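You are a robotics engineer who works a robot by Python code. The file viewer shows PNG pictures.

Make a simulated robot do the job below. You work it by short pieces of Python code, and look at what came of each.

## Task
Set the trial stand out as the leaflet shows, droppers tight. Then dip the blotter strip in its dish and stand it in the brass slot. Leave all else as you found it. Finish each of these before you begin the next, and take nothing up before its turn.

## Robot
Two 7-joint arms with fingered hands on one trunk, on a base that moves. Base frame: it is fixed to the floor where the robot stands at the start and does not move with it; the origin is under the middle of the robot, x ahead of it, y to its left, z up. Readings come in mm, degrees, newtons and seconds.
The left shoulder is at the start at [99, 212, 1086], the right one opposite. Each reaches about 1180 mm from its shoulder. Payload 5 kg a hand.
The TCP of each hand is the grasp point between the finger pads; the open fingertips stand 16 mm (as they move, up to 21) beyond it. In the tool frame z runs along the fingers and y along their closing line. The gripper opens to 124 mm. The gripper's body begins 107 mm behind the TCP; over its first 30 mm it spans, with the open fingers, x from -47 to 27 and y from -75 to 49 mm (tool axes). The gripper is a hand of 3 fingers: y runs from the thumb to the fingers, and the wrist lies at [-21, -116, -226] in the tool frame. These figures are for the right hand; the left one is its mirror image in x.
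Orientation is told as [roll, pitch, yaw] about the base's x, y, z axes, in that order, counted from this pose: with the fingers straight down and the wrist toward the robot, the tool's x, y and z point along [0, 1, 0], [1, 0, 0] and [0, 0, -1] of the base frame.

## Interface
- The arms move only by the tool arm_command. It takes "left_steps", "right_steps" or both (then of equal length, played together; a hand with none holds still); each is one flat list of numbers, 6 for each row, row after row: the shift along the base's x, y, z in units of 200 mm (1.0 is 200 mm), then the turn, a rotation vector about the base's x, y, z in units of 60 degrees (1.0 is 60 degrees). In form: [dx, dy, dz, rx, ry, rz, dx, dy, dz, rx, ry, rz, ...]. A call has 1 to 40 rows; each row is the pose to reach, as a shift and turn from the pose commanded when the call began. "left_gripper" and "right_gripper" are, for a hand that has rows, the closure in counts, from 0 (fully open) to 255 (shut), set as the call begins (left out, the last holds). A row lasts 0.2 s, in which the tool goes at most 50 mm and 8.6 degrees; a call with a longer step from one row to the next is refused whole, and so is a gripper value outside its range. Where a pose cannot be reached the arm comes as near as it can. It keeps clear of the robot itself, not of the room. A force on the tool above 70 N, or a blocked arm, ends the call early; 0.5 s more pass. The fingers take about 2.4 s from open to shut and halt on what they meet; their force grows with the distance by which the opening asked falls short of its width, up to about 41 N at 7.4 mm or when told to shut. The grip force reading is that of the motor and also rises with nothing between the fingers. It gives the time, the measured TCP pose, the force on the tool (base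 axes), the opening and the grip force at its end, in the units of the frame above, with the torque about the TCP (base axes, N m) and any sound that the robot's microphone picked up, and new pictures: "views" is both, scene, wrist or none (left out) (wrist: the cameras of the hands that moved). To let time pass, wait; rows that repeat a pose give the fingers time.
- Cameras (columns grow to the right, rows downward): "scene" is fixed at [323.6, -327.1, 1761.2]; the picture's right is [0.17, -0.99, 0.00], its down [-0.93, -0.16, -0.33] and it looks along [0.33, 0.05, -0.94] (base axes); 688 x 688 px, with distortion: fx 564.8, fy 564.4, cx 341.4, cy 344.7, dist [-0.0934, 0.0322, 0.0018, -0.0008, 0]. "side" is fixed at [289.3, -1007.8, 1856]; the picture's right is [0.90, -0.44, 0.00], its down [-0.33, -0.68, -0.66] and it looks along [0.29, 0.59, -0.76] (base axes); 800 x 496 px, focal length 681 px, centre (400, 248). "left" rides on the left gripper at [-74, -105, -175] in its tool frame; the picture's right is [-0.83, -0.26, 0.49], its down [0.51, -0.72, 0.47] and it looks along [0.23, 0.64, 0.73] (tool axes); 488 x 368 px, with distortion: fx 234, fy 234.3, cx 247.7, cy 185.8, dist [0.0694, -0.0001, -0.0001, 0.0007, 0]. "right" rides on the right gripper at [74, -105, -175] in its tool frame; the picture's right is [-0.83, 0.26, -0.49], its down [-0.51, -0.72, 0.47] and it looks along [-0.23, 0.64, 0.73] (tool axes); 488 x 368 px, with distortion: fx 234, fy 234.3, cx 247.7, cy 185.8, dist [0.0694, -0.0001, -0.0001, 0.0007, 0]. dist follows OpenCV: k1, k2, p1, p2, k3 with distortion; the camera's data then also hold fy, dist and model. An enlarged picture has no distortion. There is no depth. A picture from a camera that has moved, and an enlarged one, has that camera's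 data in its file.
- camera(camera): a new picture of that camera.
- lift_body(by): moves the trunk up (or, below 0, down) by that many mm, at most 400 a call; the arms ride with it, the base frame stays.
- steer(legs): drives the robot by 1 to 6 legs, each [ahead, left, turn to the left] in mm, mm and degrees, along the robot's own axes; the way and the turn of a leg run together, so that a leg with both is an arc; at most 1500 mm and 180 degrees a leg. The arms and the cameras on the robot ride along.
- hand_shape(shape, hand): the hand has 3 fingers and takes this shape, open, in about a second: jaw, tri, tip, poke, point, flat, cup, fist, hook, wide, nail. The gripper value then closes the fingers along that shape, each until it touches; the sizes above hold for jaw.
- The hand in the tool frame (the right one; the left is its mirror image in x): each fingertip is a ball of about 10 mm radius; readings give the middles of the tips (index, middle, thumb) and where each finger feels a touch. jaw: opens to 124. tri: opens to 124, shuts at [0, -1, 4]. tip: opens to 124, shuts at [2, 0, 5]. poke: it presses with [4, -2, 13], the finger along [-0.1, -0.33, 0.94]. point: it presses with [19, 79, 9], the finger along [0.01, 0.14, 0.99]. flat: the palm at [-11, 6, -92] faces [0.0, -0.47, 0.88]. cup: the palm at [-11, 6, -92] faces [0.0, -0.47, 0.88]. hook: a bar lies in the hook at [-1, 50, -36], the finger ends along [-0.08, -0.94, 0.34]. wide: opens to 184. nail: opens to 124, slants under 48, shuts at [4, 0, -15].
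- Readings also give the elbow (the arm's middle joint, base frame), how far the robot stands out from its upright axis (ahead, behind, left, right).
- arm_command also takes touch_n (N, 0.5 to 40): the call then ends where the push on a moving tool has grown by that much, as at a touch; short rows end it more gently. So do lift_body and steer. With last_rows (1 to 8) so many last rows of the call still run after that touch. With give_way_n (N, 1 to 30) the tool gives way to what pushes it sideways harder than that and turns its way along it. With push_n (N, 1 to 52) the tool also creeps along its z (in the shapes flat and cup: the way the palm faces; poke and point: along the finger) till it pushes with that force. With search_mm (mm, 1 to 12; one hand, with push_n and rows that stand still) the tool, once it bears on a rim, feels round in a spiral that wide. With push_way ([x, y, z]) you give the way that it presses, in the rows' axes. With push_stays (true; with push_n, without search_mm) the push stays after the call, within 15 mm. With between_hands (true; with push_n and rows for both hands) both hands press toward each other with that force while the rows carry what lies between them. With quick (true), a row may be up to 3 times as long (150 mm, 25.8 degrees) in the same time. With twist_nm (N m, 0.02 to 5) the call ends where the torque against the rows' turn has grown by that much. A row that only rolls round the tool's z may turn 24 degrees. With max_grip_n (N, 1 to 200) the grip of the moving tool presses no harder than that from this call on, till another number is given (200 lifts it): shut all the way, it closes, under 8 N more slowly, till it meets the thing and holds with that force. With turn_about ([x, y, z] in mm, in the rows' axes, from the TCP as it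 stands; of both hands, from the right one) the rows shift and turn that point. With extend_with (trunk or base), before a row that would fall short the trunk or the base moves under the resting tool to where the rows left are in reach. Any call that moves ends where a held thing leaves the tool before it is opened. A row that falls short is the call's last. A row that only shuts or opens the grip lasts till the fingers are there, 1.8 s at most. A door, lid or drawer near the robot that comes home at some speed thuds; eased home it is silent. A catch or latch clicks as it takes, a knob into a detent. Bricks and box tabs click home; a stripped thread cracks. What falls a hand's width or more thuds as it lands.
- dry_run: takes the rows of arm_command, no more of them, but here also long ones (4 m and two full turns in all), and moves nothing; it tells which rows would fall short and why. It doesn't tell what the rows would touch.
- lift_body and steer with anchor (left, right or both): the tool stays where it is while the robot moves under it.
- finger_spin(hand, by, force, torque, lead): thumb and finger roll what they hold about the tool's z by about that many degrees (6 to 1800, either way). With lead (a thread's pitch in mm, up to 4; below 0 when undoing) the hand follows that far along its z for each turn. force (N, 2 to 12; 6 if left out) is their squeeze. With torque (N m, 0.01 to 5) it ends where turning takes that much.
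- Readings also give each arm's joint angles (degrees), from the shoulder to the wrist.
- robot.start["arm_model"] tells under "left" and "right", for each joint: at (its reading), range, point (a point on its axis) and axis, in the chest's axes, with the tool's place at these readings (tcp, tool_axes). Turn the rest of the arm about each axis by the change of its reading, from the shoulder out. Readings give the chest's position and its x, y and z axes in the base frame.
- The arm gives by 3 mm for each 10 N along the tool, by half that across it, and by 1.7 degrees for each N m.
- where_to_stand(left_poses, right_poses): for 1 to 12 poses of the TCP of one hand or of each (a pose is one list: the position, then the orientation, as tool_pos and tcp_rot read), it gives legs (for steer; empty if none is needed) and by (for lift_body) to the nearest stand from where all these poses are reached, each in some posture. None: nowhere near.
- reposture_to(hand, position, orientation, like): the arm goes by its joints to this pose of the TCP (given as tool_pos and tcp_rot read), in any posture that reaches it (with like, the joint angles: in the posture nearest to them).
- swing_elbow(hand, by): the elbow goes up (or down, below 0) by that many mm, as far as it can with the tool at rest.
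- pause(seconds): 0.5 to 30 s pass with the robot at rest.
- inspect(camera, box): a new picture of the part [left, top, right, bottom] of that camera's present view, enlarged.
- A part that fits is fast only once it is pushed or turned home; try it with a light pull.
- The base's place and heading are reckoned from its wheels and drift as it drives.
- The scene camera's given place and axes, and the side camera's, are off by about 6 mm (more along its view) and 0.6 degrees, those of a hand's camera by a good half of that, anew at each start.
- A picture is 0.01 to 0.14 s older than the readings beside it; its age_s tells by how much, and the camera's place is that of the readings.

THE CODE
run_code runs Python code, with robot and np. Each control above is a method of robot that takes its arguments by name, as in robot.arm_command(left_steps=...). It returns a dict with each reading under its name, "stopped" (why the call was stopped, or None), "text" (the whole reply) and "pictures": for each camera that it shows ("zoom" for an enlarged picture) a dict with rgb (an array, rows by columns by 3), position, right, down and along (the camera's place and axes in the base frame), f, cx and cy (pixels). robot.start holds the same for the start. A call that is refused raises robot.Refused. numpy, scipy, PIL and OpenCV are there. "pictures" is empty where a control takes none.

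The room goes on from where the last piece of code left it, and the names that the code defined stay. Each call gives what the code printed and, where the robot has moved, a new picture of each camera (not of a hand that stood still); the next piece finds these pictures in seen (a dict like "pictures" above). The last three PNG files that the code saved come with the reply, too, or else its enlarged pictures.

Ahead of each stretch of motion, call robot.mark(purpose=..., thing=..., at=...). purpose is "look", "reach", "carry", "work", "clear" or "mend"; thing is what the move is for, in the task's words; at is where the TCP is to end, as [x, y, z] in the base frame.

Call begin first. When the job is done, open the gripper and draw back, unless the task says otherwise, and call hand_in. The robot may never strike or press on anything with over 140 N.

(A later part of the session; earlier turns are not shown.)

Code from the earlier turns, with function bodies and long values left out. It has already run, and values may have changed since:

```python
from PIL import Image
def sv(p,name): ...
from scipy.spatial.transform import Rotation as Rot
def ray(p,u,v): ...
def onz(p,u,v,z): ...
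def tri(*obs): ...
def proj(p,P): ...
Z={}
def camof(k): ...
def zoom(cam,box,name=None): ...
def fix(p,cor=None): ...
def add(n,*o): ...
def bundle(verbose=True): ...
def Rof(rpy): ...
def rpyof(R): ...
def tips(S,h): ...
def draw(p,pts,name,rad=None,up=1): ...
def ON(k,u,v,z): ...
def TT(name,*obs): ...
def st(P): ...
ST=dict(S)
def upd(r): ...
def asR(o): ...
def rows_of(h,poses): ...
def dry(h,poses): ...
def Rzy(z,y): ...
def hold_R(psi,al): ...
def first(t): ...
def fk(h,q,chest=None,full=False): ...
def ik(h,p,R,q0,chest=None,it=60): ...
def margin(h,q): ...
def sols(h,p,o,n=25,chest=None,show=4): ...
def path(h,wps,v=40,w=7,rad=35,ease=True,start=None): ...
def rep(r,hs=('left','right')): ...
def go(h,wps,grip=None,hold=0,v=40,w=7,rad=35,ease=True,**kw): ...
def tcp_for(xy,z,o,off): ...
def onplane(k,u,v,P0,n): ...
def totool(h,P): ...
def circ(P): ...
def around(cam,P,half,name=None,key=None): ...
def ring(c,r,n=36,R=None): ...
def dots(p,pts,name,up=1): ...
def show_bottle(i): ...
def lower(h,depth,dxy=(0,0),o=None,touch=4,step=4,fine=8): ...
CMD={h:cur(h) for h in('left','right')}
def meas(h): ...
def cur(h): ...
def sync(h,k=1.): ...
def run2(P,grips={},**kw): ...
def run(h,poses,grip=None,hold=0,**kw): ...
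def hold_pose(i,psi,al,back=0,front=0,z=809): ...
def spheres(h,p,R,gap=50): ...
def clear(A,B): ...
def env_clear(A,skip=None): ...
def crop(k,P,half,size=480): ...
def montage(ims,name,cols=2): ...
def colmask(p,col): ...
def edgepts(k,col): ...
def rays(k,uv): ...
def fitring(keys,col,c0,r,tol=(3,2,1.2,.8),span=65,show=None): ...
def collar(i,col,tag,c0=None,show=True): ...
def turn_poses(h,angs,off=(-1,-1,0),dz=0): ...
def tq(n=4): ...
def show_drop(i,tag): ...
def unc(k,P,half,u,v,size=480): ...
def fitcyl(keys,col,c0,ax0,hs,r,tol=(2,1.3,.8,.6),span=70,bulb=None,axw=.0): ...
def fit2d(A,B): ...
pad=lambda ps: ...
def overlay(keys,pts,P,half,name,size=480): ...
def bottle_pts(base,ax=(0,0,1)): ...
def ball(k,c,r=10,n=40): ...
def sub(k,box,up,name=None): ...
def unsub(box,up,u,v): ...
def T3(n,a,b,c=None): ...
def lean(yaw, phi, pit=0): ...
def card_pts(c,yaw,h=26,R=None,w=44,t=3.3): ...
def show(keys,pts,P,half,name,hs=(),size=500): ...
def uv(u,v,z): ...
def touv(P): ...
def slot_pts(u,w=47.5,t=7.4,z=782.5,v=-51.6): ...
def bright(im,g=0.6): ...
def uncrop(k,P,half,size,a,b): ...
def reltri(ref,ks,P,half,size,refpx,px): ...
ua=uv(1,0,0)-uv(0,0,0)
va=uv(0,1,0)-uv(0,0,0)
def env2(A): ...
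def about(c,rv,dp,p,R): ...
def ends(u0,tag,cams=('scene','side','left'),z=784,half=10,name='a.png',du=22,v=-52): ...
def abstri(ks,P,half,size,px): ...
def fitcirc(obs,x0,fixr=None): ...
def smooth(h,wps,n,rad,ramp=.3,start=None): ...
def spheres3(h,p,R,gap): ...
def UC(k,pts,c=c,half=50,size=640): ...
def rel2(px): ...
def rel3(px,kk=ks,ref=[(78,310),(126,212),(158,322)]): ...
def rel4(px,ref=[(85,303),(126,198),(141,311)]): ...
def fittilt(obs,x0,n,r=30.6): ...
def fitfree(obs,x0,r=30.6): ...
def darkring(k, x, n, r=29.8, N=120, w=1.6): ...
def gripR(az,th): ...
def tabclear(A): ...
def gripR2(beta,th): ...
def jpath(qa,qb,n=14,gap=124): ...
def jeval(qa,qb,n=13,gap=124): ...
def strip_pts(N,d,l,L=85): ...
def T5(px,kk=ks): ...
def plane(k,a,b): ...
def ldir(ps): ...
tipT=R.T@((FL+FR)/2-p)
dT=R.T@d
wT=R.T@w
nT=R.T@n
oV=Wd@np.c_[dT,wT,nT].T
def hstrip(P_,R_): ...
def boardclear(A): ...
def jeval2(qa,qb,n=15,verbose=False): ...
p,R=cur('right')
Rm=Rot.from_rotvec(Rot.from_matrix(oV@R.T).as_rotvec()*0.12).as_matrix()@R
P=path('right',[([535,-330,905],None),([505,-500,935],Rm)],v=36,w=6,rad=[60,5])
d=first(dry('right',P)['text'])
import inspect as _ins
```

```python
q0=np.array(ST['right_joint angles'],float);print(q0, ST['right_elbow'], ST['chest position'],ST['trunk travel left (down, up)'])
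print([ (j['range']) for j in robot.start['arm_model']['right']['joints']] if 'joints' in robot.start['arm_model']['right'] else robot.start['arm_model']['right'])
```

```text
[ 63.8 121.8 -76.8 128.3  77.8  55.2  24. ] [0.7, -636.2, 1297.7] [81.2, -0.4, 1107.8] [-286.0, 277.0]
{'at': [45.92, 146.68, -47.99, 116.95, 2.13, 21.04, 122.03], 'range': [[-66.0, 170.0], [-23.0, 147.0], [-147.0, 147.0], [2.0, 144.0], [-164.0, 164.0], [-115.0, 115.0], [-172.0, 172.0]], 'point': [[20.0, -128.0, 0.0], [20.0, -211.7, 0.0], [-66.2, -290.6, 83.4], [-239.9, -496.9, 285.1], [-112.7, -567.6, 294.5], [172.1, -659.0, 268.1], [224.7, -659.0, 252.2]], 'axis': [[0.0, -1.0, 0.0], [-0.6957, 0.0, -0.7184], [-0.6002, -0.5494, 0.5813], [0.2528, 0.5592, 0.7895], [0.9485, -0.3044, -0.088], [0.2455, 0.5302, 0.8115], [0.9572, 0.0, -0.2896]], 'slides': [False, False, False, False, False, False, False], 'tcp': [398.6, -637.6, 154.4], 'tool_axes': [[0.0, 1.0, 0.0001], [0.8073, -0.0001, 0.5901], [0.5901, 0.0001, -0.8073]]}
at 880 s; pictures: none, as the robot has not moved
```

```python
print('cur')
print(jeval2(q0,ik('right',np.array([620,-620,950.]),oV,[70,103,-36,100,113,-53,3]),verbose=True))
print('all sols at dish')
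S=sols('right',[734.2,-584.3,882],oV,n=80,show=0)
S=sorted(S,key=lambda q:(q[5]>0,q[0]>0,q[2]))
for q in S[::2]: print(q.round(),round(margin('right',q)),fk('right',q,None,True)[2][3].round())
```

```text
cur
[ 504. -501.  934.] [ 567. -483.  894.] 126 130.3
[ 530. -519.  920.] [ 591. -505.  875.] 106 110.6
[ 553. -537.  908.] [ 611. -528.  858.] 90 90.6
[ 574. -555.  899.] [ 629. -550.  845.] 77 77.7
[ 592. -571.  892.] [ 643. -570.  835.] 66 73.5
[ 608. -586.  888.] [ 654. -588.  827.] 58 77.3
[ 620. -600.  886.] [ 662. -604.  822.] 53 85.1
[ 630. -611.  887.] [ 667. -617.  819.] 51 93.8
[ 636. -619.  889.] [ 668. -626.  820.] 51 101.5
[ 640. -625.  894.] [ 667. -632.  822.] 54 107.5
[ 642. -629.  901.] [ 663. -635.  827.] 59 111.6
[ 640. -630.  910.] [ 656. -634.  835.] 66 114.4
[ 636. -628.  921.] [ 647. -631.  845.] 76 117.3
[ 629. -625.  934.] [ 635. -625.  858.] 89 121.7
[ 620. -620.  950.] [ 620. -617.  873.] 105 126.6
(51, 74, 163, 48, 259, 65)
all sols at dish
[-16.  99.  47.  91. 106. -50.   8.] 48 [ 190. -681. 1137.]
[-28.  97.  61.  91. 103. -52.   9.] 38 [ 189. -682. 1122.]
[-60.  97.  97.  91.  99. -56.  10.] 6 [ 188. -683. 1091.]
[-61.  97.  98.  91.  99. -56.  10.] 5 [ 188. -683. 1090.]
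[-61.  97.  98.  91.  99. -56.  10.] 5 [ 188. -683. 1090.]
[ 146.   83. -112.   91.  102.  -53.    9.] 24 [ 189. -683. 1115.]
[118.  83. -81.  91.  99. -56.  10.] 52 [ 188. -683. 1089.]
[100.  82. -60.  91.  96. -59.  10.] 53 [ 189. -682. 1071.]
[   0.  147.  -25.   91. -135.  -33.  -72.] 0 [ 350. -489. 1395.]
[ 67.  74. -16.  91.  85. -70.  11.] 45 [ 202. -668.  991.]
[ 65.  71. -11.  91.  82. -74.  10.] 41 [ 208. -661.  969.]
[  9. 126.  -8.  91. 164. -27. -27.] 0 [ 256. -601. 1327.]
[ 63.  59.   3.  91.  71. -86.   7.] 29 [ 240. -624.  896.]
[ 64.  54.   8.  91.  66. -91.   5.] 24 [ 258. -603.  868.]
[  68.   43.   18.   91.   54. -102.   -1.] 13 [ 309. -544.  821.]
[  75.   28.   30.   91.   34. -114.  -14.] 1 [ 385. -454.  798.]
[ 107.    1.   69.   91.  -31. -115.  -63.] 0 [ 555. -251.  958.]
[ 116.   -2.   78.   91.  -43. -109.  -71.] 6 [ 571. -232. 1020.]
[143.  -0. 109.  91. -73. -84. -87.] 23 [ 558. -245. 1226.]
[ -13.   99.   42.   91.  -73.   49. -172.] 0 [ 190. -680. 1144.]
[ -13.   99.   43.   91.  -73.   49. -172.] 0 [ 190. -680. 1143.]
[ -66.   97.  104.   91.  -82.   57. -170.] 0 [ 189. -683. 1086.]
[  98.   82.  -59.   91.  -84.   59. -170.] 2 [ 189. -682. 1070.]
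[  0. 147. -25.  91.  45.  33. 108.] 0 [ 351. -489. 1395.]
[  1. 145. -24.  91.  41.  32. 111.] 2 [ 341. -500. 1393.]
[  3. 141. -20.  91.  29.  29. 119.] 6 [ 319. -526. 1383.]
[  6. 135. -16.  91.  12.  27. 131.] 12 [ 293. -557. 1366.]
[ 10. 121.  -3.  91. -31.  29. 164.] 8 [ 238. -623. 1300.]
[ 10. 120.  -3.  91. -33.  30. 165.] 7 [ 235. -626. 1296.]
[ 10. 117.   1.  91. -42.  32. 171.] 1 [ 224. -640. 1274.]
[ 10. 117.   1.  91. -42.  32. 172.] 0 [ 224. -640. 1273.]
[  72.   34.   25.   91. -137.  109.  172.] 0 [ 353. -491.  801.]
[  72.   34.   25.   91. -138.  110.  172.] 0 [ 355. -489.  801.]
[  73.   32.   26.   91. -139.  111.  171.] 1 [ 362. -481.  800.]
[134.  -2.  99.  91. 116.  93.  97.] 21 [ 572. -229. 1162.]
at 880 s; pictures: none, as the robot has not moved
```

```python
res=[]
seeds={'A':[70,103,-36,100,113,-53,3],'B':[90,95,-55,100,105,-55,5],'C':[6,135,-16,91,12,27,131],'D':[50,105,-20,100,113,-53,3],'E':[10,125,-5,91,-20,28,155],'F':[65,80,-20,100,90,-65,10],'G':[110,95,-75,100,105,-55,5]}
for P in [(620,-620,950),(620,-620,980),(660,-600,960),(700,-590,950),(734,-584,930),(700,-590,980),(620,-580,980),(680,-600,1000)]:
    for k,s in seeds.items():
        q=ik('right',np.array(P,float),oV,s)
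        if q is None: continue
        print(P,k,q.round(),round(margin('right',q)),jeval2(q0,q,11))
```

```text
(620, -620, 950) A [ 70. 103. -36. 100. 113. -53.   3.] 44 (51, 74, 164, 48, 258, 65)
(620, -620, 950) B [ 92.  98. -52. 100. 107. -59.   6.] 44 (47, 75, 163, 52, 261, 68)
(620, -620, 950) C [ 26. 136. -32. 100.   9.  31. 129.] 11 (92, 127, 230, 8, 179, 27)
(620, -620, 950) D [ 59. 107. -30. 100. 120. -48.   0.] 40 (52, 80, 169, 47, 258, 63)
(620, -620, 950) E [ 36. 125. -28. 100. -23.  33. 155.] 17 (82, 127, 230, 17, 216, 22)
(620, -620, 950) F [ 63. 105. -32. 100. 117. -50.   2.] 42 (52, 77, 166, 47, 258, 63)
(620, -620, 950) G [113.  97. -70. 100. 104. -62.   7.] 44 (40, 82, 164, 59, 267, 74)
(620, -620, 980) A [ 70. 102. -32.  99. 113. -57.   4.] 45 (63, 71, 165, 39, 277, 81)
(620, -620, 980) B [ 94.  98. -50.  99. 107. -63.   7.] 45 (59, 72, 164, 43, 280, 85)
(620, -620, 980) C [ 28. 138. -33.  99.   9.  34. 131.] 9 (111, 130, 245, 0, 184, 28)
(620, -620, 980) D [ 59. 108. -27.  99. 120. -51.   1.] 39 (64, 81, 171, 37, 277, 80)
(620, -620, 980) E [ 38. 127. -28.  99. -23.  36. 156.] 16 (103, 130, 245, 0, 210, 16)
(620, -620, 980) F [ 65. 105. -29.  99. 116. -54.   3.] 42 (64, 74, 167, 38, 277, 81)
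(620, -620, 980) G [115.  96. -68.  99. 104. -66.   8.] 45 (52, 79, 166, 49, 285, 91)
(660, -600, 960) A [ 67.  94. -25.  98. 104. -61.  10.] 46 (55, 43, 131, 46, 277, 70)
(660, -600, 960) B [ 94.  92. -49.  98. 102. -63.  10.] 46 (48, 58, 138, 53, 280, 75)
(660, -600, 960) C [ 21. 138. -27.  98.  10.  31. 132.] 9 (99, 89, 199, 1, 200, 30)
(660, -600, 960) D [ 48. 102. -13.  98. 113. -53.   7.] 45 (57, 52, 137, 43, 271, 66)
(660, -600, 960) E [ 29. 127. -21.  98. -23.  33. 158.] 14 (84, 89, 199, 11, 221, 18)
(660, -600, 960) F [ 59.  95. -18.  98. 106. -59.   9.] 46 (56, 41, 130, 45, 277, 69)
(660, -600, 960) G [114.  92. -69.  98. 101. -64.  11.] 46 (38, 69, 141, 61, 290, 85)
(700, -590, 950) A [ 68.  81. -16.  94.  92. -72.  12.] 43 (53, 7, 92, 51, 307, 70)
(700, -590, 950) B [ 94.  86. -48.  94.  97. -66.  12.] 49 (40, 46, 112, 60, 301, 74)
(700, -590, 950) C [ 15. 138. -22.  94.  12.  31. 133.] 9 (95, 61, 158, 2, 233, 38)
(700, -590, 950) D [ 20.  99.  15.  94. 110. -54.   8.] 48 (55, 19, 98, 45, 295, 63)
(700, -590, 950) E [ 21. 127. -14.  94. -21.  32. 158.] 14 (79, 61, 158, 15, 238, 20)
(700, -590, 950) F [ 69.  82. -18.  94.  92. -71.  12.] 44 (53, 10, 94, 51, 305, 69)
(700, -590, 950) G [114.  87. -69.  94.  99. -64.  11.] 50 (28, 61, 115, 72, 316, 89)
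(734, -584, 930) A [ 72.  73. -15.  90.  84. -76.  11.] 39 (48, -3, 65, 52, 324, 61)
(734, -584, 930) B [ 94.  81. -47.  90.  94. -66.  12.] 49 (30, 40, 85, 66, 319, 70)
(734, -584, 930) C [  9. 138. -18.  90.  13.  30. 133.] 9 (85, 51, 119, 2, 266, 45)
(734, -584, 930) D [  9. 106.  19.  90. 117. -46.   5.] 41 (50, 38, 86, 43, 295, 45)
(734, -584, 930) E [ 13. 127.  -9.  90. -20.  31. 157.] 15 (68, 45, 119, 19, 260, 23)
(734, -584, 930) F [ 74.  75. -20.  90.  87. -74.  12.] 41 (46, 5, 69, 54, 316, 58)
(734, -584, 930) G [113.  83. -69.  90.  97. -63.  11.] 52 (13, 51, 89, 80, 340, 91)
(700, -590, 980) A [ 70.  78. -12.  93.  89. -78.  13.] 37 (63, 4, 91, 43, 334, 87)
(700, -590, 980) B [ 96.  85. -45.  93.  97. -70.  12.] 45 (52, 42, 114, 51, 319, 87)
(700, -590, 980) C [ 17. 140. -23.  93.  12.  33. 134.] 7 (112, 67, 173, 0, 240, 41)
(700, -590, 980) D [ 23. 101.  15.  93. 111. -56.   8.] 46 (67, 29, 105, 36, 309, 74)
(700, -590, 980) E [ 23. 128. -14.  93. -20.  34. 159.] 13 (98, 67, 173, 0, 237, 15)
(700, -590, 980) F [ 74.  80. -17.  93.  91. -76.  13.] 39 (62, 11, 96, 44, 325, 83)
(700, -590, 980) G [115.  86. -67.  93.  99. -68.  12.] 47 (39, 59, 119, 61, 332, 101)
(620, -580, 980) A [ 69. 103. -31. 104. 110. -55.  10.] 40 (66, 58, 164, 36, 251, 79)
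(620, -580, 980) B [ 94.  98. -49. 104. 104. -62.  13.] 40 (61, 58, 163, 41, 255, 83)
(620, -580, 980) C [ 28. 141. -32. 104.  10.  30. 132.] 6 (114, 108, 241, 0, 160, 23)
(620, -580, 980) D [ 58. 109. -25. 104. 118. -49.   7.] 38 (68, 70, 171, 33, 249, 77)
(620, -580, 980) E [ 37. 130. -27. 104. -22.  32. 158.] 14 (104, 108, 241, 0, 200, 22)
(620, -580, 980) F [ 64. 105. -28. 104. 113. -53.   9.] 40 (67, 62, 166, 35, 250, 78)
(620, -580, 980) G [115.  96. -68. 104. 102. -65.  14.] 40 (54, 66, 164, 47, 260, 89)
(680, -600, 1000) A [ 69.  83. -13.  94.  94. -76.  12.] 39 (69, 16, 109, 38, 333, 95)
(680, -600, 1000) B [ 97.  87. -45.  94.  99. -71.  12.] 44 (60, 48, 128, 43, 322, 95)
(680, -600, 1000) C [ 21. 141. -26.  94.  11.  35. 134.] 6 (120, 90, 202, 0, 231, 39)
(680, -600, 1000) D [ 35. 101.   5.  94. 112. -58.   8.] 46 (72, 40, 123, 32, 313, 85)
(680, -600, 1000) E [ 28. 128. -17.  94. -21.  37. 159.] 13 (109, 90, 202, 0, 230, 17)
(680, -600, 1000) F [ 71.  84. -15.  94.  95. -75.  12.] 40 (69, 19, 110, 38, 331, 94)
(680, -600, 1000) G [116.  88. -66.  94. 100. -70.  11.] 45 (50, 63, 132, 53, 332, 107)
at 880 s; pictures: none, as the robot has not moved
```

```python
print(oV@wT,ua,oV@dT)
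def tcp_for(tip,R=None):
    R=oV if R is None else R
    return np.array(tip,float)-R@tipT
for nm,tip in [('over dish',(734.7,-581.3,805)),('dip',(734.7,-581.3,775)),('over slot',uv(132,-51.4,800)),('in slot',uv(132,-51.4,768))]:
    for s in ([6,135,-16,91,12,27,131],[10,125,-5,91,-20,28,155],[0,147,-25,91,45,33,108]):
        q=ik('right',tcp_for(tip),oV,s); print(nm,tcp_for(tip).round(),None if q is None else (q.round(),round(margin('right',q))))
qc=ik('right',tcp_for((734.7,-581.3,830)),oV,[6,135,-16,91,12,27,131]);print(qc.round(),jeval2(q0,qc,verbose=True))
poses=[fk('right',q0+(qc-q0)*t) for t in np.linspace(0,1,21)[1:]]
poses[-1]=(tcp_for((734.7,-581.3,830)),oV)
print(dry('right',poses)['text'])
```

```text
[-0.2   0.98  0.  ] [ 0.2  -0.98  0.  ] [-0. -0. -1.]
over dish [ 734. -584.  882.] (array([  6., 135., -16.,  91.,  12.,  27., 131.]), 12)
over dish [ 734. -584.  882.] (array([  9., 125.,  -7.,  91., -20.,  27., 156.]), 16)
over dish [ 734. -584.  882.] (array([  0., 147., -25.,  91.,  45.,  33., 108.]), 0)
dip [ 734. -584.  852.] (array([  3., 133., -14.,  90.,  12.,  24., 130.]), 14)
dip [ 734. -584.  852.] (array([  6., 124.,  -6.,  90., -20.,  25., 155.]), 17)
dip [ 734. -584.  852.] (array([ -2., 144., -23.,  90.,  46.,  31., 106.]), 3)
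over slot [ 684. -596.  877.] (array([ 13., 133., -22.,  96.,  11.,  25., 129.]), 14)
over slot [ 684. -596.  877.] (array([ 18., 123., -16.,  96., -22.,  26., 155.]), 17)
over slot [ 684. -596.  877.] (array([  6., 144., -29.,  96.,  44.,  31., 104.]), 3)
in slot [ 684. -596.  845.] (array([ 10., 130., -20.,  96.,  10.,  23., 127.]), 17)
in slot [ 684. -596.  845.] (array([ 15., 121., -14.,  96., -23.,  24., 154.]), 18)
in slot [ 684. -596.  845.] (array([  3., 141., -27.,  96.,  45.,  29., 101.]), 6)
[ 504. -501.  934.] [ 567. -483.  894.] 126 130.3
[ 508. -508.  932.] [ 567. -486.  887.] 119 129.7
[ 513. -516.  929.] [ 566. -492.  880.] 112 129.6
[ 519. -525.  926.] [ 567. -499.  872.] 104 130.1
[ 526. -534.  923.] [ 568. -508.  865.] 97 130.8
[ 536. -544.  921.] [ 572. -519.  858.] 90 128.8
[ 547. -554.  919.] [ 578. -530.  852.] 84 123.0
[ 561. -564.  917.] [ 586. -542.  848.] 79 115.9
[ 578. -572.  916.] [ 597. -553.  844.] 76 107.4
[ 598. -580.  915.] [ 612. -564.  841.] 73 97.3
[ 620. -586.  914.] [ 630. -572.  839.] 70 85.7
[ 645. -590.  913.] [ 652. -579.  837.] 68 73.0
[ 673. -591.  911.] [ 676. -583.  835.] 67 60.5
[ 703. -589.  909.] [ 704. -584.  833.] 64 50.5
[ 734. -584.  907.] [ 735. -581.  830.] 61 47.3
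[  8. 137. -17.  90.  12.  28. 132.] (61, 47, 107, 0, 266, 43)
every row is in reach
right fingertips at the last pose, as now bent (base frame): [[743.0, -579.0, 901.0], [736.0, -616.0, 971.0], [725.0, -583.0, 903.0]]
at 884 s; pictures: scene, side
```

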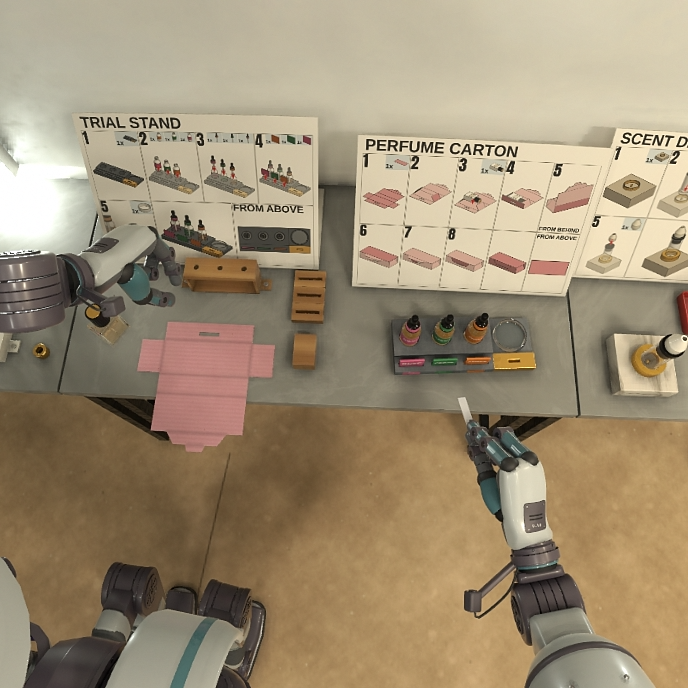

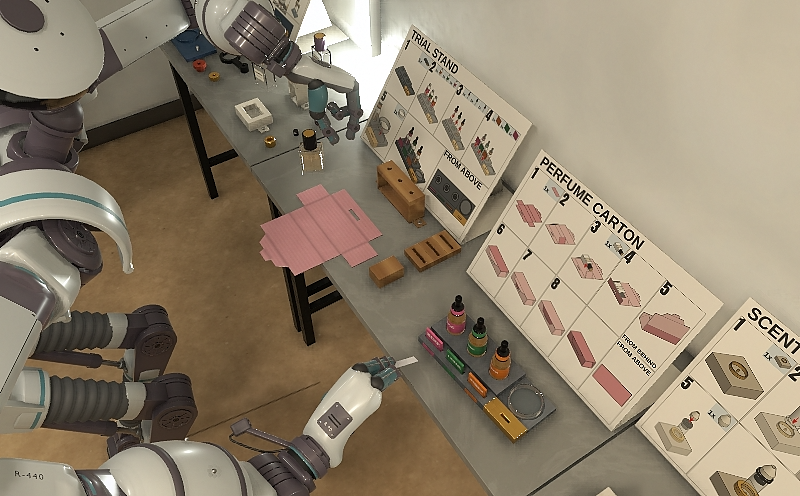

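```python
n=24
t=(np.arange(n)+.5)/n;sp=np.sin(np.pi/2*np.minimum(1,np.minimum(t,1-t)/.3))**2;s=np.cumsum(sp)/sp.sum()
pA=tcp_for((734.7,-581.3,820))
qc=ik('right',pA,oV,[6,135,-16,91,12,27,131])
p0,R0=cur('right');Pf0,Rf0=fk('right',q0);Pf1,Rf1=fk('right',qc)
posesA=[]
for x in s:
    P_,R_=fk('right',q0+(qc-q0)*x)
    P_=P_+(p0-Pf0)*(1-x)+(pA-Pf1)*x+np.array([0,0,14*np.sin(np.pi*x**2)])
    R_=Rot.from_rotvec(Rot.from_matrix(R0@Rf0.T).as_rotvec()*(1-x)).as_matrix()@R_
    posesA.append((P_,R_))
posesA[-1]=(pA,oV)
pr=[(p0,R0)]+posesA
print([ (round(np.linalg.norm(b[0]-a[0]),1),round(np.degrees(Rot.from_matrix(b[1]@a[1].T).magnitude()),1)) for a,b in zip(pr,pr[1:])])
print(min(env2(hstrip(*x))[0].min() for x in posesA),min(tabclear(hstrip(*x)) for x in posesA))
rest=[(tcp_for(x),oV) for x in [(734.7,-581.3,795),(734.7,-581.3,775),(734.7,-581.3,805),uv(132,-51.4,805),uv(132,-51.4,785),uv(132,-51.4,765)]]
print(dry('right',posesA+rest)['text'])
```

```text
[(np.float64(0.1), np.float64(0.1)), (np.float64(0.7), np.float64(0.5)), (np.float64(1.8), np.float64(1.2)), (np.float64(3.3), np.float64(2.2)), (np.float64(5.1), np.float64(3.2)), (np.float64(7.0), np.float64(4.0)), (np.float64(8.7), np.float64(4.6)), (np.float64(9.9), np.float64(4.7)), (np.float64(10.9), np.float64(4.6)), (np.float64(12.0), np.float64(4.5)), (np.float64(13.2), np.float64(4.4)), (np.float64(14.4), np.float64(4.3)), (np.float64(15.7), np.float64(4.1)), (np.float64(17.1), np.float64(3.9)), (np.float64(18.5), np.float64(3.7)), (np.float64(20.1), np.float64(3.5)), (np.float64(21.7), np.float64(3.2)), (np.float64(22.9), np.float64(2.9)), (np.float64(21.8), np.float64(2.4)), (np.float64(18.4), np.float64(1.8)), (np.float64(13.2), np.float64(1.2)), (np.float64(7.6), np.float64(0.6)), (np.float64(3.0), np.float64(0.2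)), (np.float64(0.3), np.float64(0.0))]
46.8 51.5
every row is in reach
right fingertips at the last pose, as now bent (base frame): [[692.0, -591.0, 836.0], [685.0, -628.0, 906.0], [674.0, -595.0, 838.0]]
at 889 s; pictures: scene, side
```

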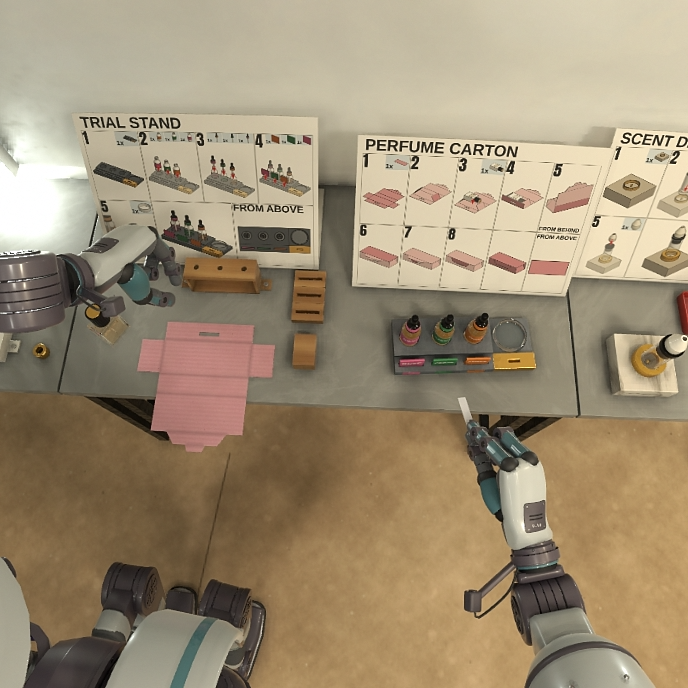

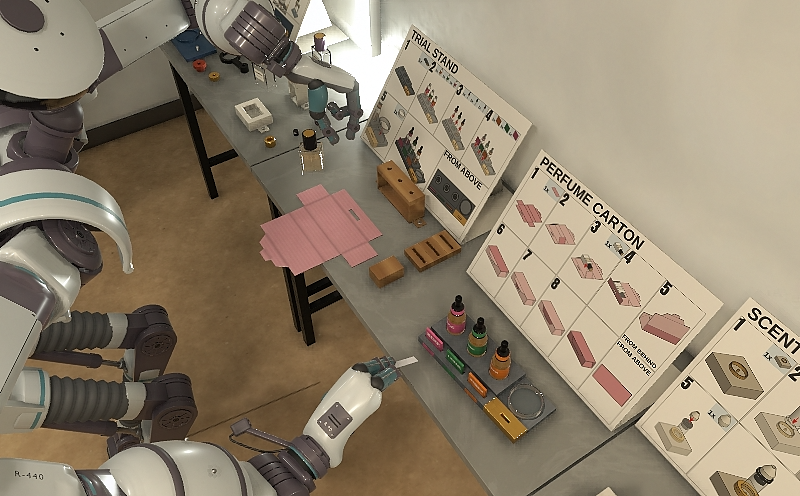

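```python
robot.mark(purpose='carry',thing='blotter strip',at=[float(x) for x in pA.round(1)])
r=run('right',posesA[1:])
pm,Rm=meas('right');tp=pm+Rm@tipT;print('tip',tp,touv(tp),'dir',Rm@dT,'w',Rm@wT)
for cam,k in (('scene','sc_s1'),('side','sd_s1'),('right','r_s1')): around(cam,[734.7,-581.3,820],75,None,k)
pts=[tp-(Rm@dT)*t+(Rm@wT)*s for t in (0,20,40,60) for s in (-6,6)]
show(['sc_s1','sd_s1','r_s1'],pts,[734.7,-581.3,820],70,'a.png',size=600)
```

```text
t 893.5 stopped: None
right [734.8, -586.4, 896.7] [15.4, 3.4, 0.1] F [0.0, 0.4, 0.4] T [0.04, 0.03, 0.02] gap 0.2 gf 5.7 
   tips [[3.2, 9.5, 5.1], [-13.1, -2.2, -71.4], [1.0, -7.5, 4.3]] q [5.5, 137.8, -17.9, 89.9, 18.9, 28.6, 126.8]
  > right joints allow a turn about the tool's z of: [20.0, -120.0]
   est right [ 734.39 -584.93  896.74]
tip [ 795.58 -558.15  859.15] [120.54  64.39 859.15] dir [ 0.79  0.33 -0.51] w [-0.23  0.94  0.25]
at 894 s; pictures: scene, right, side, a.png
```

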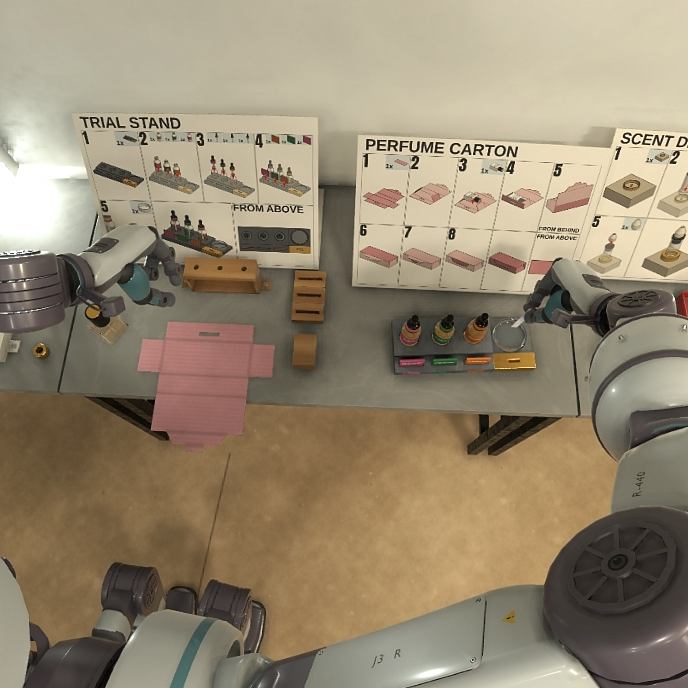

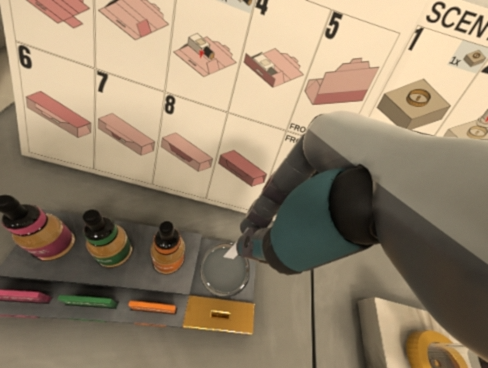

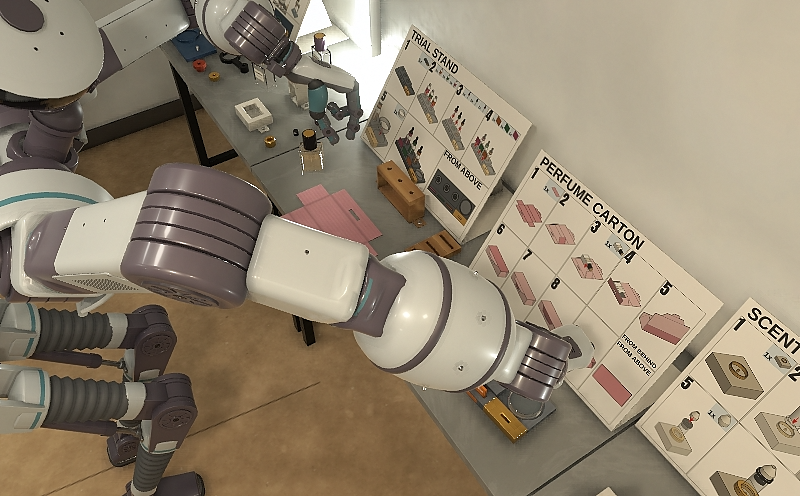

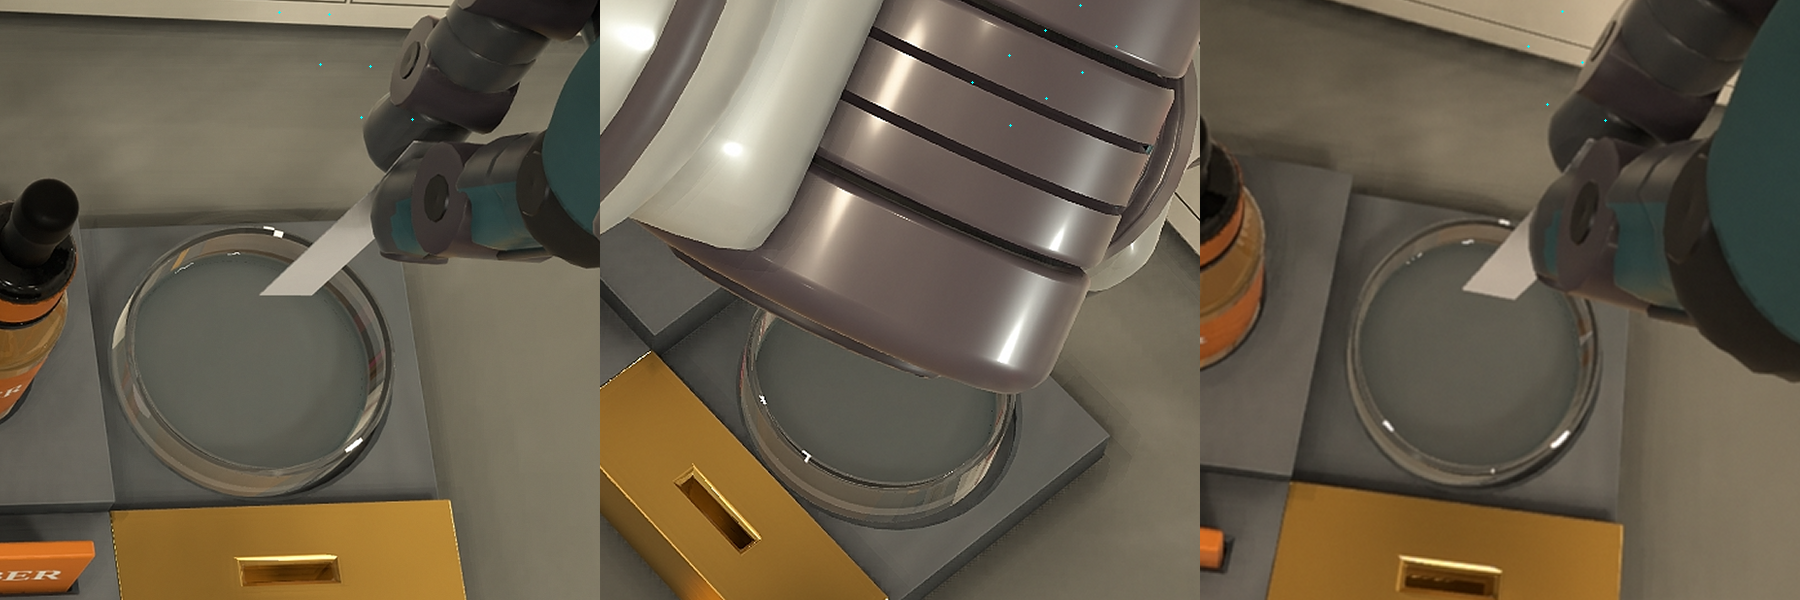

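```python
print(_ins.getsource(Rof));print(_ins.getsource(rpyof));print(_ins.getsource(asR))
R0=np.array([[0,1,0],[1,0,0],[0,0,-1.]])
import types,dis
used=set()
for nm,f in list(globals().items()):
    if isinstance(f,types.FunctionType) and f.__globals__ is globals():
        def gl(co):
            for i in dis.get_instructions(co):
                if i.opname=='LOAD_GLOBAL': yield i.argval
            for c in co.co_consts:
                if isinstance(c,types.CodeType): yield from gl(c)
        for g in set(gl(f.__code__)):
            if g in('n','t','s','sp','pr','rest','res','S','P','q','k','pts','tp','p0','R0','pA','qc','x','seeds','poses','pm','Rm','f','cam','nm','tip','q0','P_','R_','Pf0','Rf0','Pf1','Rf1','r'): print(nm,g)
pm,Rm=meas('right');print(rpyof(Rm))
CMD['right']=(pA.copy(),oV.copy());sync('right',.3);print(CMD['right'][0],rpyof(CMD['right'][1]))
tp=pm+Rm@tipT;print('tip',tp,touv(tp),'dir',Rm@dT,'w',Rm@wT)
pts_=[tp-(Rm@dT)*t_+(Rm@wT)*s_ for t_ in (0,20,40,60) for s_ in (-6,6)]
show(['sc_s1','r_s1'],pts_,[734.7,-581.3,820],40,'a.png',size=800)
```

```text
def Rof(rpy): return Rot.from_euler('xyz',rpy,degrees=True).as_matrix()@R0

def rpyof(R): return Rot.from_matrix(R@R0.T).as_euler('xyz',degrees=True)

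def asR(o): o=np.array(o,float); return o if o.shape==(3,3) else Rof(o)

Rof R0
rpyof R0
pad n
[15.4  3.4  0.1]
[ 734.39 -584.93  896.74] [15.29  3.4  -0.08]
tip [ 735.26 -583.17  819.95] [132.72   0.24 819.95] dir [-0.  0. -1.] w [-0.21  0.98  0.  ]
at 894 s; pictures: a.png
```

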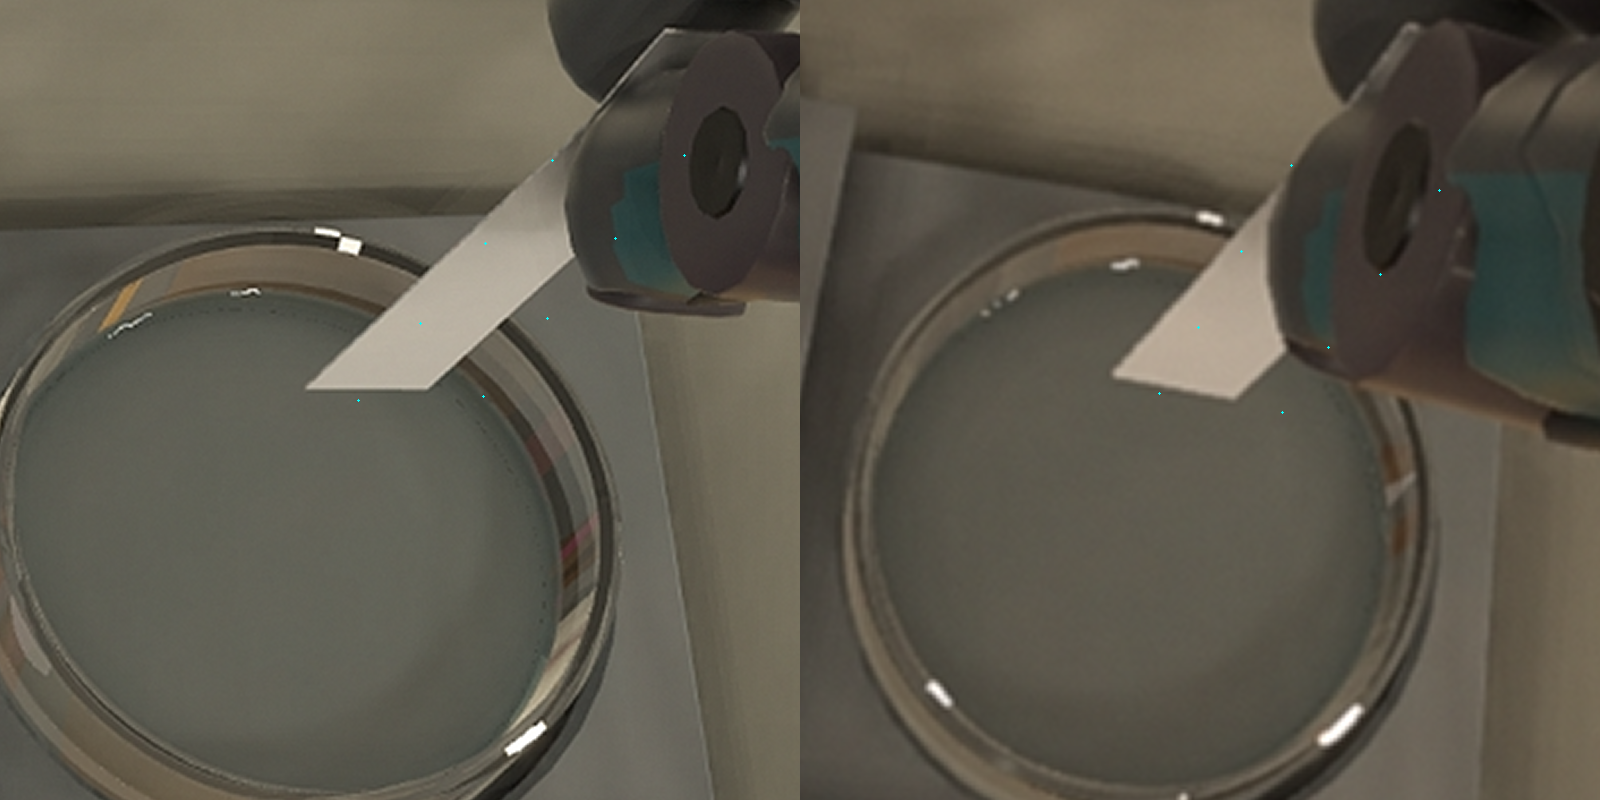

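```python
print(list(Z.keys())[-20:])
pl=robot.camera(camera='left')['pictures']['left'];pl=dict(pl,cam='left');print(pl['position'],proj(fix(pl),tp),proj(fix(pl),uv(132,-51.4,783)))
Image.fromarray(pl['rgb']).resize((976,736)).save('b.png')
```

```text
['sd_d13', 'sc_t2', 'sd_t2', 'r_t2', 'l_t2', 'sc_t3', 'sd_t3', 'r_t3', 'l_t3', 'sc_t4', 'sd_t4', 'r_t4', 'l_t4', 'sc_t5', 'sd_t5', 'l_t5', 'r_t5', 'sc_s1', 'sd_s1', 'r_s1']
[ 531.1  -35.4 1177.4] [627.    89.56] [660.18 126.11]
at 899 s; pictures: b.png
```

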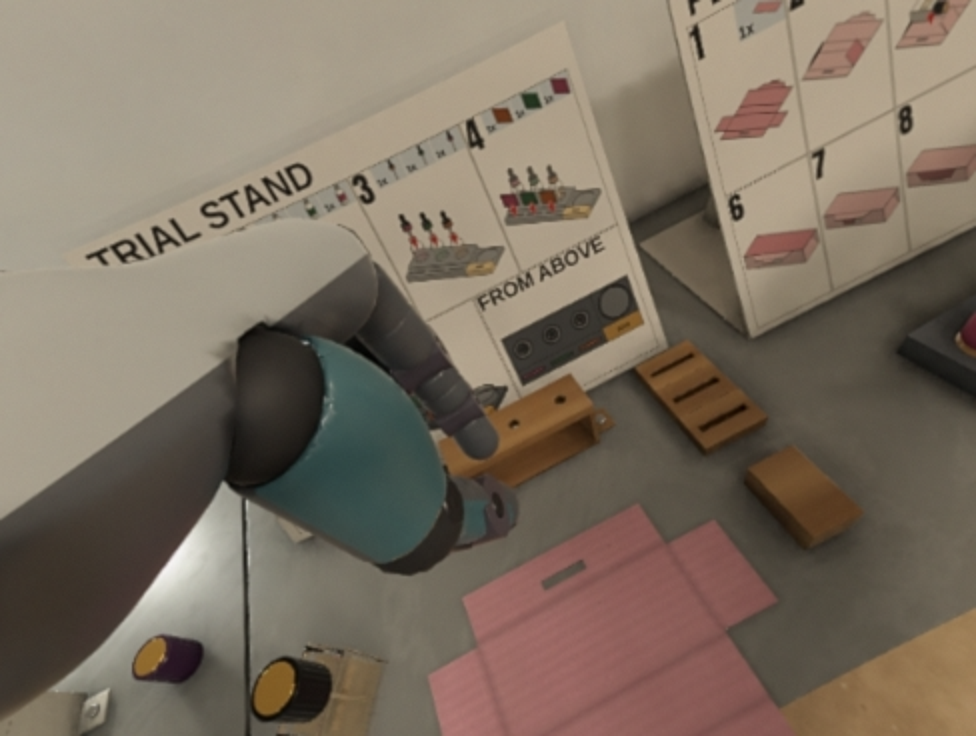

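```python
def toolpose_from_cam(k):
    p=Z[k];Mc=np.array([p['right'],p['down'],p['along']]).T
    return p['position'],Mc
pc1,Mc1=toolpose_from_cam('r_s1')
ims=[]
around('right',pm+Rm@(tipT-dT*42),60,None,'r_s1b')
pc1,Mc1=toolpose_from_cam('r_s1b')
for k in ['r_t4','r_t5','r_s1b']:
    pc,Mc=toolpose_from_cam(k);print(k,pc,Z[k]['rgb'].shape,Z[k]['f'])
# raw camera axes are the same for zooms?
print(Mc1, robot.camera(camera='right')['pictures']['right']['along'])
def toolpose(k):
    pc,Mc=toolpose_from_cam(k);Rt=Mc@Mc1.T@Rm;return pc-Rt@Rm.T@(pc1-pm),Rt
for k in ['r_t4','r_t5','r_s1b']:
    P_,R_=toolpose(k);print(k,P_,rpyof(R_))
    tq=P_+R_@tipT;pts_=[tq-(R_@dT)*t_+(R_@wT)*s_ for t_ in (0,20,40,60,85) for s_ in (-6,6)]
    overlay([k],pts_,P_+R_@(tipT-dT*45),28,'tmp_.png',600);ims.append(bright(Image.open('tmp_.png').copy()))
import os;os.remove('tmp_.png')
montage(ims,'a.png',3)
```

```text
r_t4 [ 377.6 -224.9  793.5] (372, 488, 3) 641.3
r_t5 [ 368.1 -233.5  864.5] (372, 488, 3) 680.0
r_s1b [ 641.3 -560.  1089.4] (372, 488, 3) 778.5
[[ 0.28 -0.75  0.59]
 [-0.93 -0.37 -0.03]
 [ 0.24 -0.55 -0.8 ]] [ 0.59 -0.03 -0.8 ]
r_t4 [ 593.23 -216.61  792.92] [ 34.43 -60.37  -7.35]
r_t5 [ 583.73 -225.43  863.97] [ 34.37 -60.38  -7.36]
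r_s1b [ 734.8  -586.39  896.73] [15.4  3.4  0.1]
at 903 s; pictures: a.png
```

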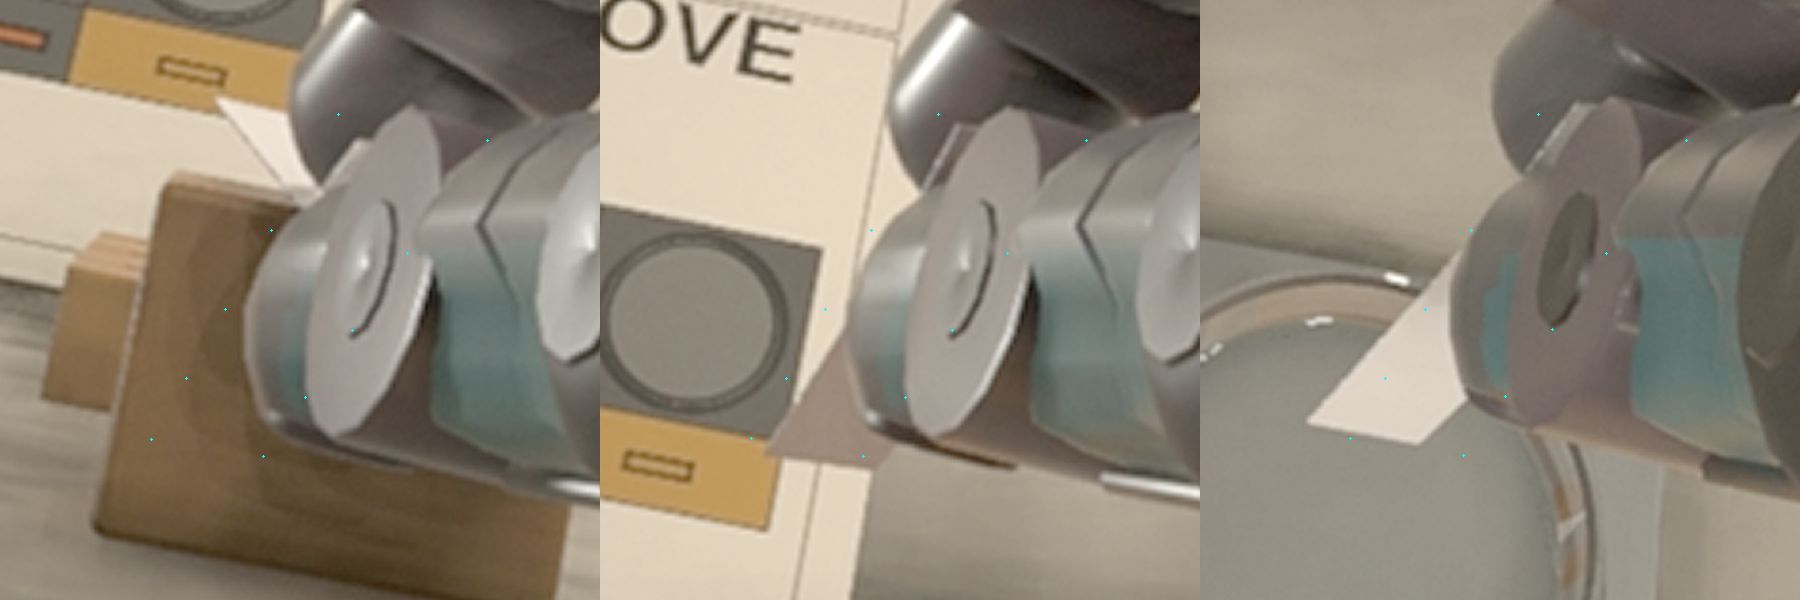

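```python
from scipy.optimize import least_squares
Pc=[734.7,-581.3,820]
obsS={'sc_s1':[(305,389),(429,389),(667,30)],'r_s1':[(313,375),(436,399),(611,26)]}
for nm,i in (('tipL',0),('tipR',1),('topL',2)):
    print(nm,abstri(['sc_s1','r_s1'],Pc,40,800,[obsS['sc_s1'][i],obsS['r_s1'][i]]))
T_=tips(ST,'right');print('tips uv',touv(T_[0]),touv(T_[2]))
pin=(T_[0]+T_[2])/2;print('pinch',touv(pin))
def fitstrip(obs,Pc,half,size,pin,free=72,sf=1.5,sv=3):
    def model(x):
        Q=Rot.from_rotvec(np.radians(x[3]*va+x[4]*ua+np.array([0,0,x[5]]))).as_matrix()
        d=Q@np.array([0,0,-1.]);w=Q@ua;c=pin+x[:3]
        tip=c+d*x[6];return c,d,w,tip,[tip-6*w,tip+6*w,tip-6*w-85*d]
    def rs(x):
        c,d,w,tip,C=model(x);o=[]
        for j,(k,px) in enumerate(obs.items()):
            q=fix(Z[k]);sc=np.linalg.norm(np.array(Pc)-q['position'])/q['f']
            for X,a in zip(C,px):
                if a is None: continue
                o+=list(((proj(q,X)-np.array(uncrop(k,Pc,half,size,*a)))*sc+x[7+2*j:9+2*j])/0.15)
        o+=[x[:3]@ua/3,x[:3]@va/1.5,x[2]/1.5,(x[6]-free)/sf,x[4]/sv]+list(x[7:]/0.6)
        return np.array(o)
    s_=least_squares(rs,np.r_[0,0,0,0,0,0,free,np.zeros(2*len(obs))]);c,d,w,tip,C=model(s_.x)
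    print('x',s_.x.round(2),'cost',round(s_.cost,1),'\n tip',tip.round(1),touv(tip).round(1),'d(u,v)',round(d@ua,3),round(d@va,3),'w.v',round(w@va,3),'w.z',round(w[2],3))
    return c,d,w,tip
o_=fitstrip(obsS,Pc,40,800,pin)
o_=fitstrip(obsS,Pc,40,800,pin,sv=.5)
```

```text
tipL (array([122.08,   1.68, 819.26]), array([0.18, 0.18]))
tipR (array([134.26,   1.57, 818.31]), array([0.21, 0.21]))
topL (array([131.09,   3.76, 900.9 ]), array([0.06, 0.06]))
tips uv [133.3    9.08 892.08] [132.15  -8.   893.27]
pinch [132.73   0.54 892.67]
x [ 1.09 -1.72 -0.17  5.32 -0.38 -0.29 72.13 -0.59 -0.32  0.09  0.01] cost 4.2 
 tip [ 734.8 -578.4  820.7] [127.9   0.8 820.7] d(u,v) -0.093 -0.006 w.v -0.005 w.z -0.093
x [ 1.03 -1.69 -0.1   5.31 -0.36 -0.3  72.06 -0.61 -0.3   0.1   0.04] cost 4.4 
 tip [ 734.8 -578.4  820.8] [127.9   0.8 820.8] d(u,v) -0.093 -0.006 w.v -0.006 w.z -0.093
at 903 s; pictures: none, as the robot has not moved
```

```python
c_,d_,w_,tip_=o_
tipT=Rm.T@(tip_-pm);dT=Rm.T@d_;wT=Rm.T@w_;nT=np.cross(dT,wT);print(tipT,dT,wT)
oV=np.array([[0,0,-1.],ua,np.cross([0,0,-1.],ua)]).T@np.array([dT,wT,nT]);print(rpyof(oV),np.linalg.det(oV))
off=cur('right')[0]-pm;print('cmd-meas',off)
dishc=np.array([734.7,-581.3,0])
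pD=tcp_for(dishc+[0,0,774.8]);pB=tcp_for(dishc+[0,0,797])
ps=smooth('right',[(pB,oV),(pD,oV)],9,10)
print(dry('right',ps+[(tcp_for(dishc+[0,0,800]),oV),(tcp_for(uv(132,-51.4,795)),oV),(tcp_for(uv(132,-51.4,765)),oV)])['text'].split('\n')[0])
print(env2(hstrip(pD,oV)),boardclear(hstrip(pD,oV)))
robot.mark(purpose='work',thing='blotter strip',at=[float(x) for x in pD.round(1)])
r=run('right',ps,hold=2)
pm,Rm=meas('right');tp=pm+Rm@tipT;print('tip',tp,touv(tp),'dir',Rm@dT,'w',Rm@wT)
for cam,k in (('scene','sc_s2'),('side','sd_s2'),('right','r_s2')): around(cam,[734.7,-581.3,790],50,None,k)
montage([bright(crop(k,[734.7,-581.3,782],25,600)) for k in ('sc_s2','sd_s2','r_s2')],'a.png',3)
```

```text
[-12.37   4.51  75.15] [-0.18  0.03  0.98] [-0.96  0.2  -0.18]
[10.26  1.97  0.16] 1.0000000000000453
cmd-meas [-0.41  1.47  0.04]
every row is in reach
(array([164. , 105. ,  47.1]), np.float64(767.8)) 79.20747182545801
t 909.3 stopped: None
right [734.0, -582.2, 851.5] [10.4, 2.2, -0.1] F [0.1, 0.8, 0.8] T [0.04, 0.02, 0.01] gap 0.2 gf 5.9 
   tips [[3.2, 9.5, 5.1], [-13.1, -2.2, -71.4], [1.0, -7.5, 4.3]] q [3.4, 136.6, -16.1, 93.5, 18.1, 19.4, 123.1]
  > left_mean force: [-0.23, 0.12, 0.1]
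  > right_mean force: [0.53, -0.18, -0.21]
  > right joints allow a turn about the tool's z of: [20.0, -360.0]
   est right [ 733.17 -582.43  851.19]
tip [ 735.58 -580.8   775.23] [130.46   1.04 775.23] dir [-0.  0. -1.] w [ 0.2  -0.98 -0.  ]
at 910 s; pictures: scene, right, side, a.png
```

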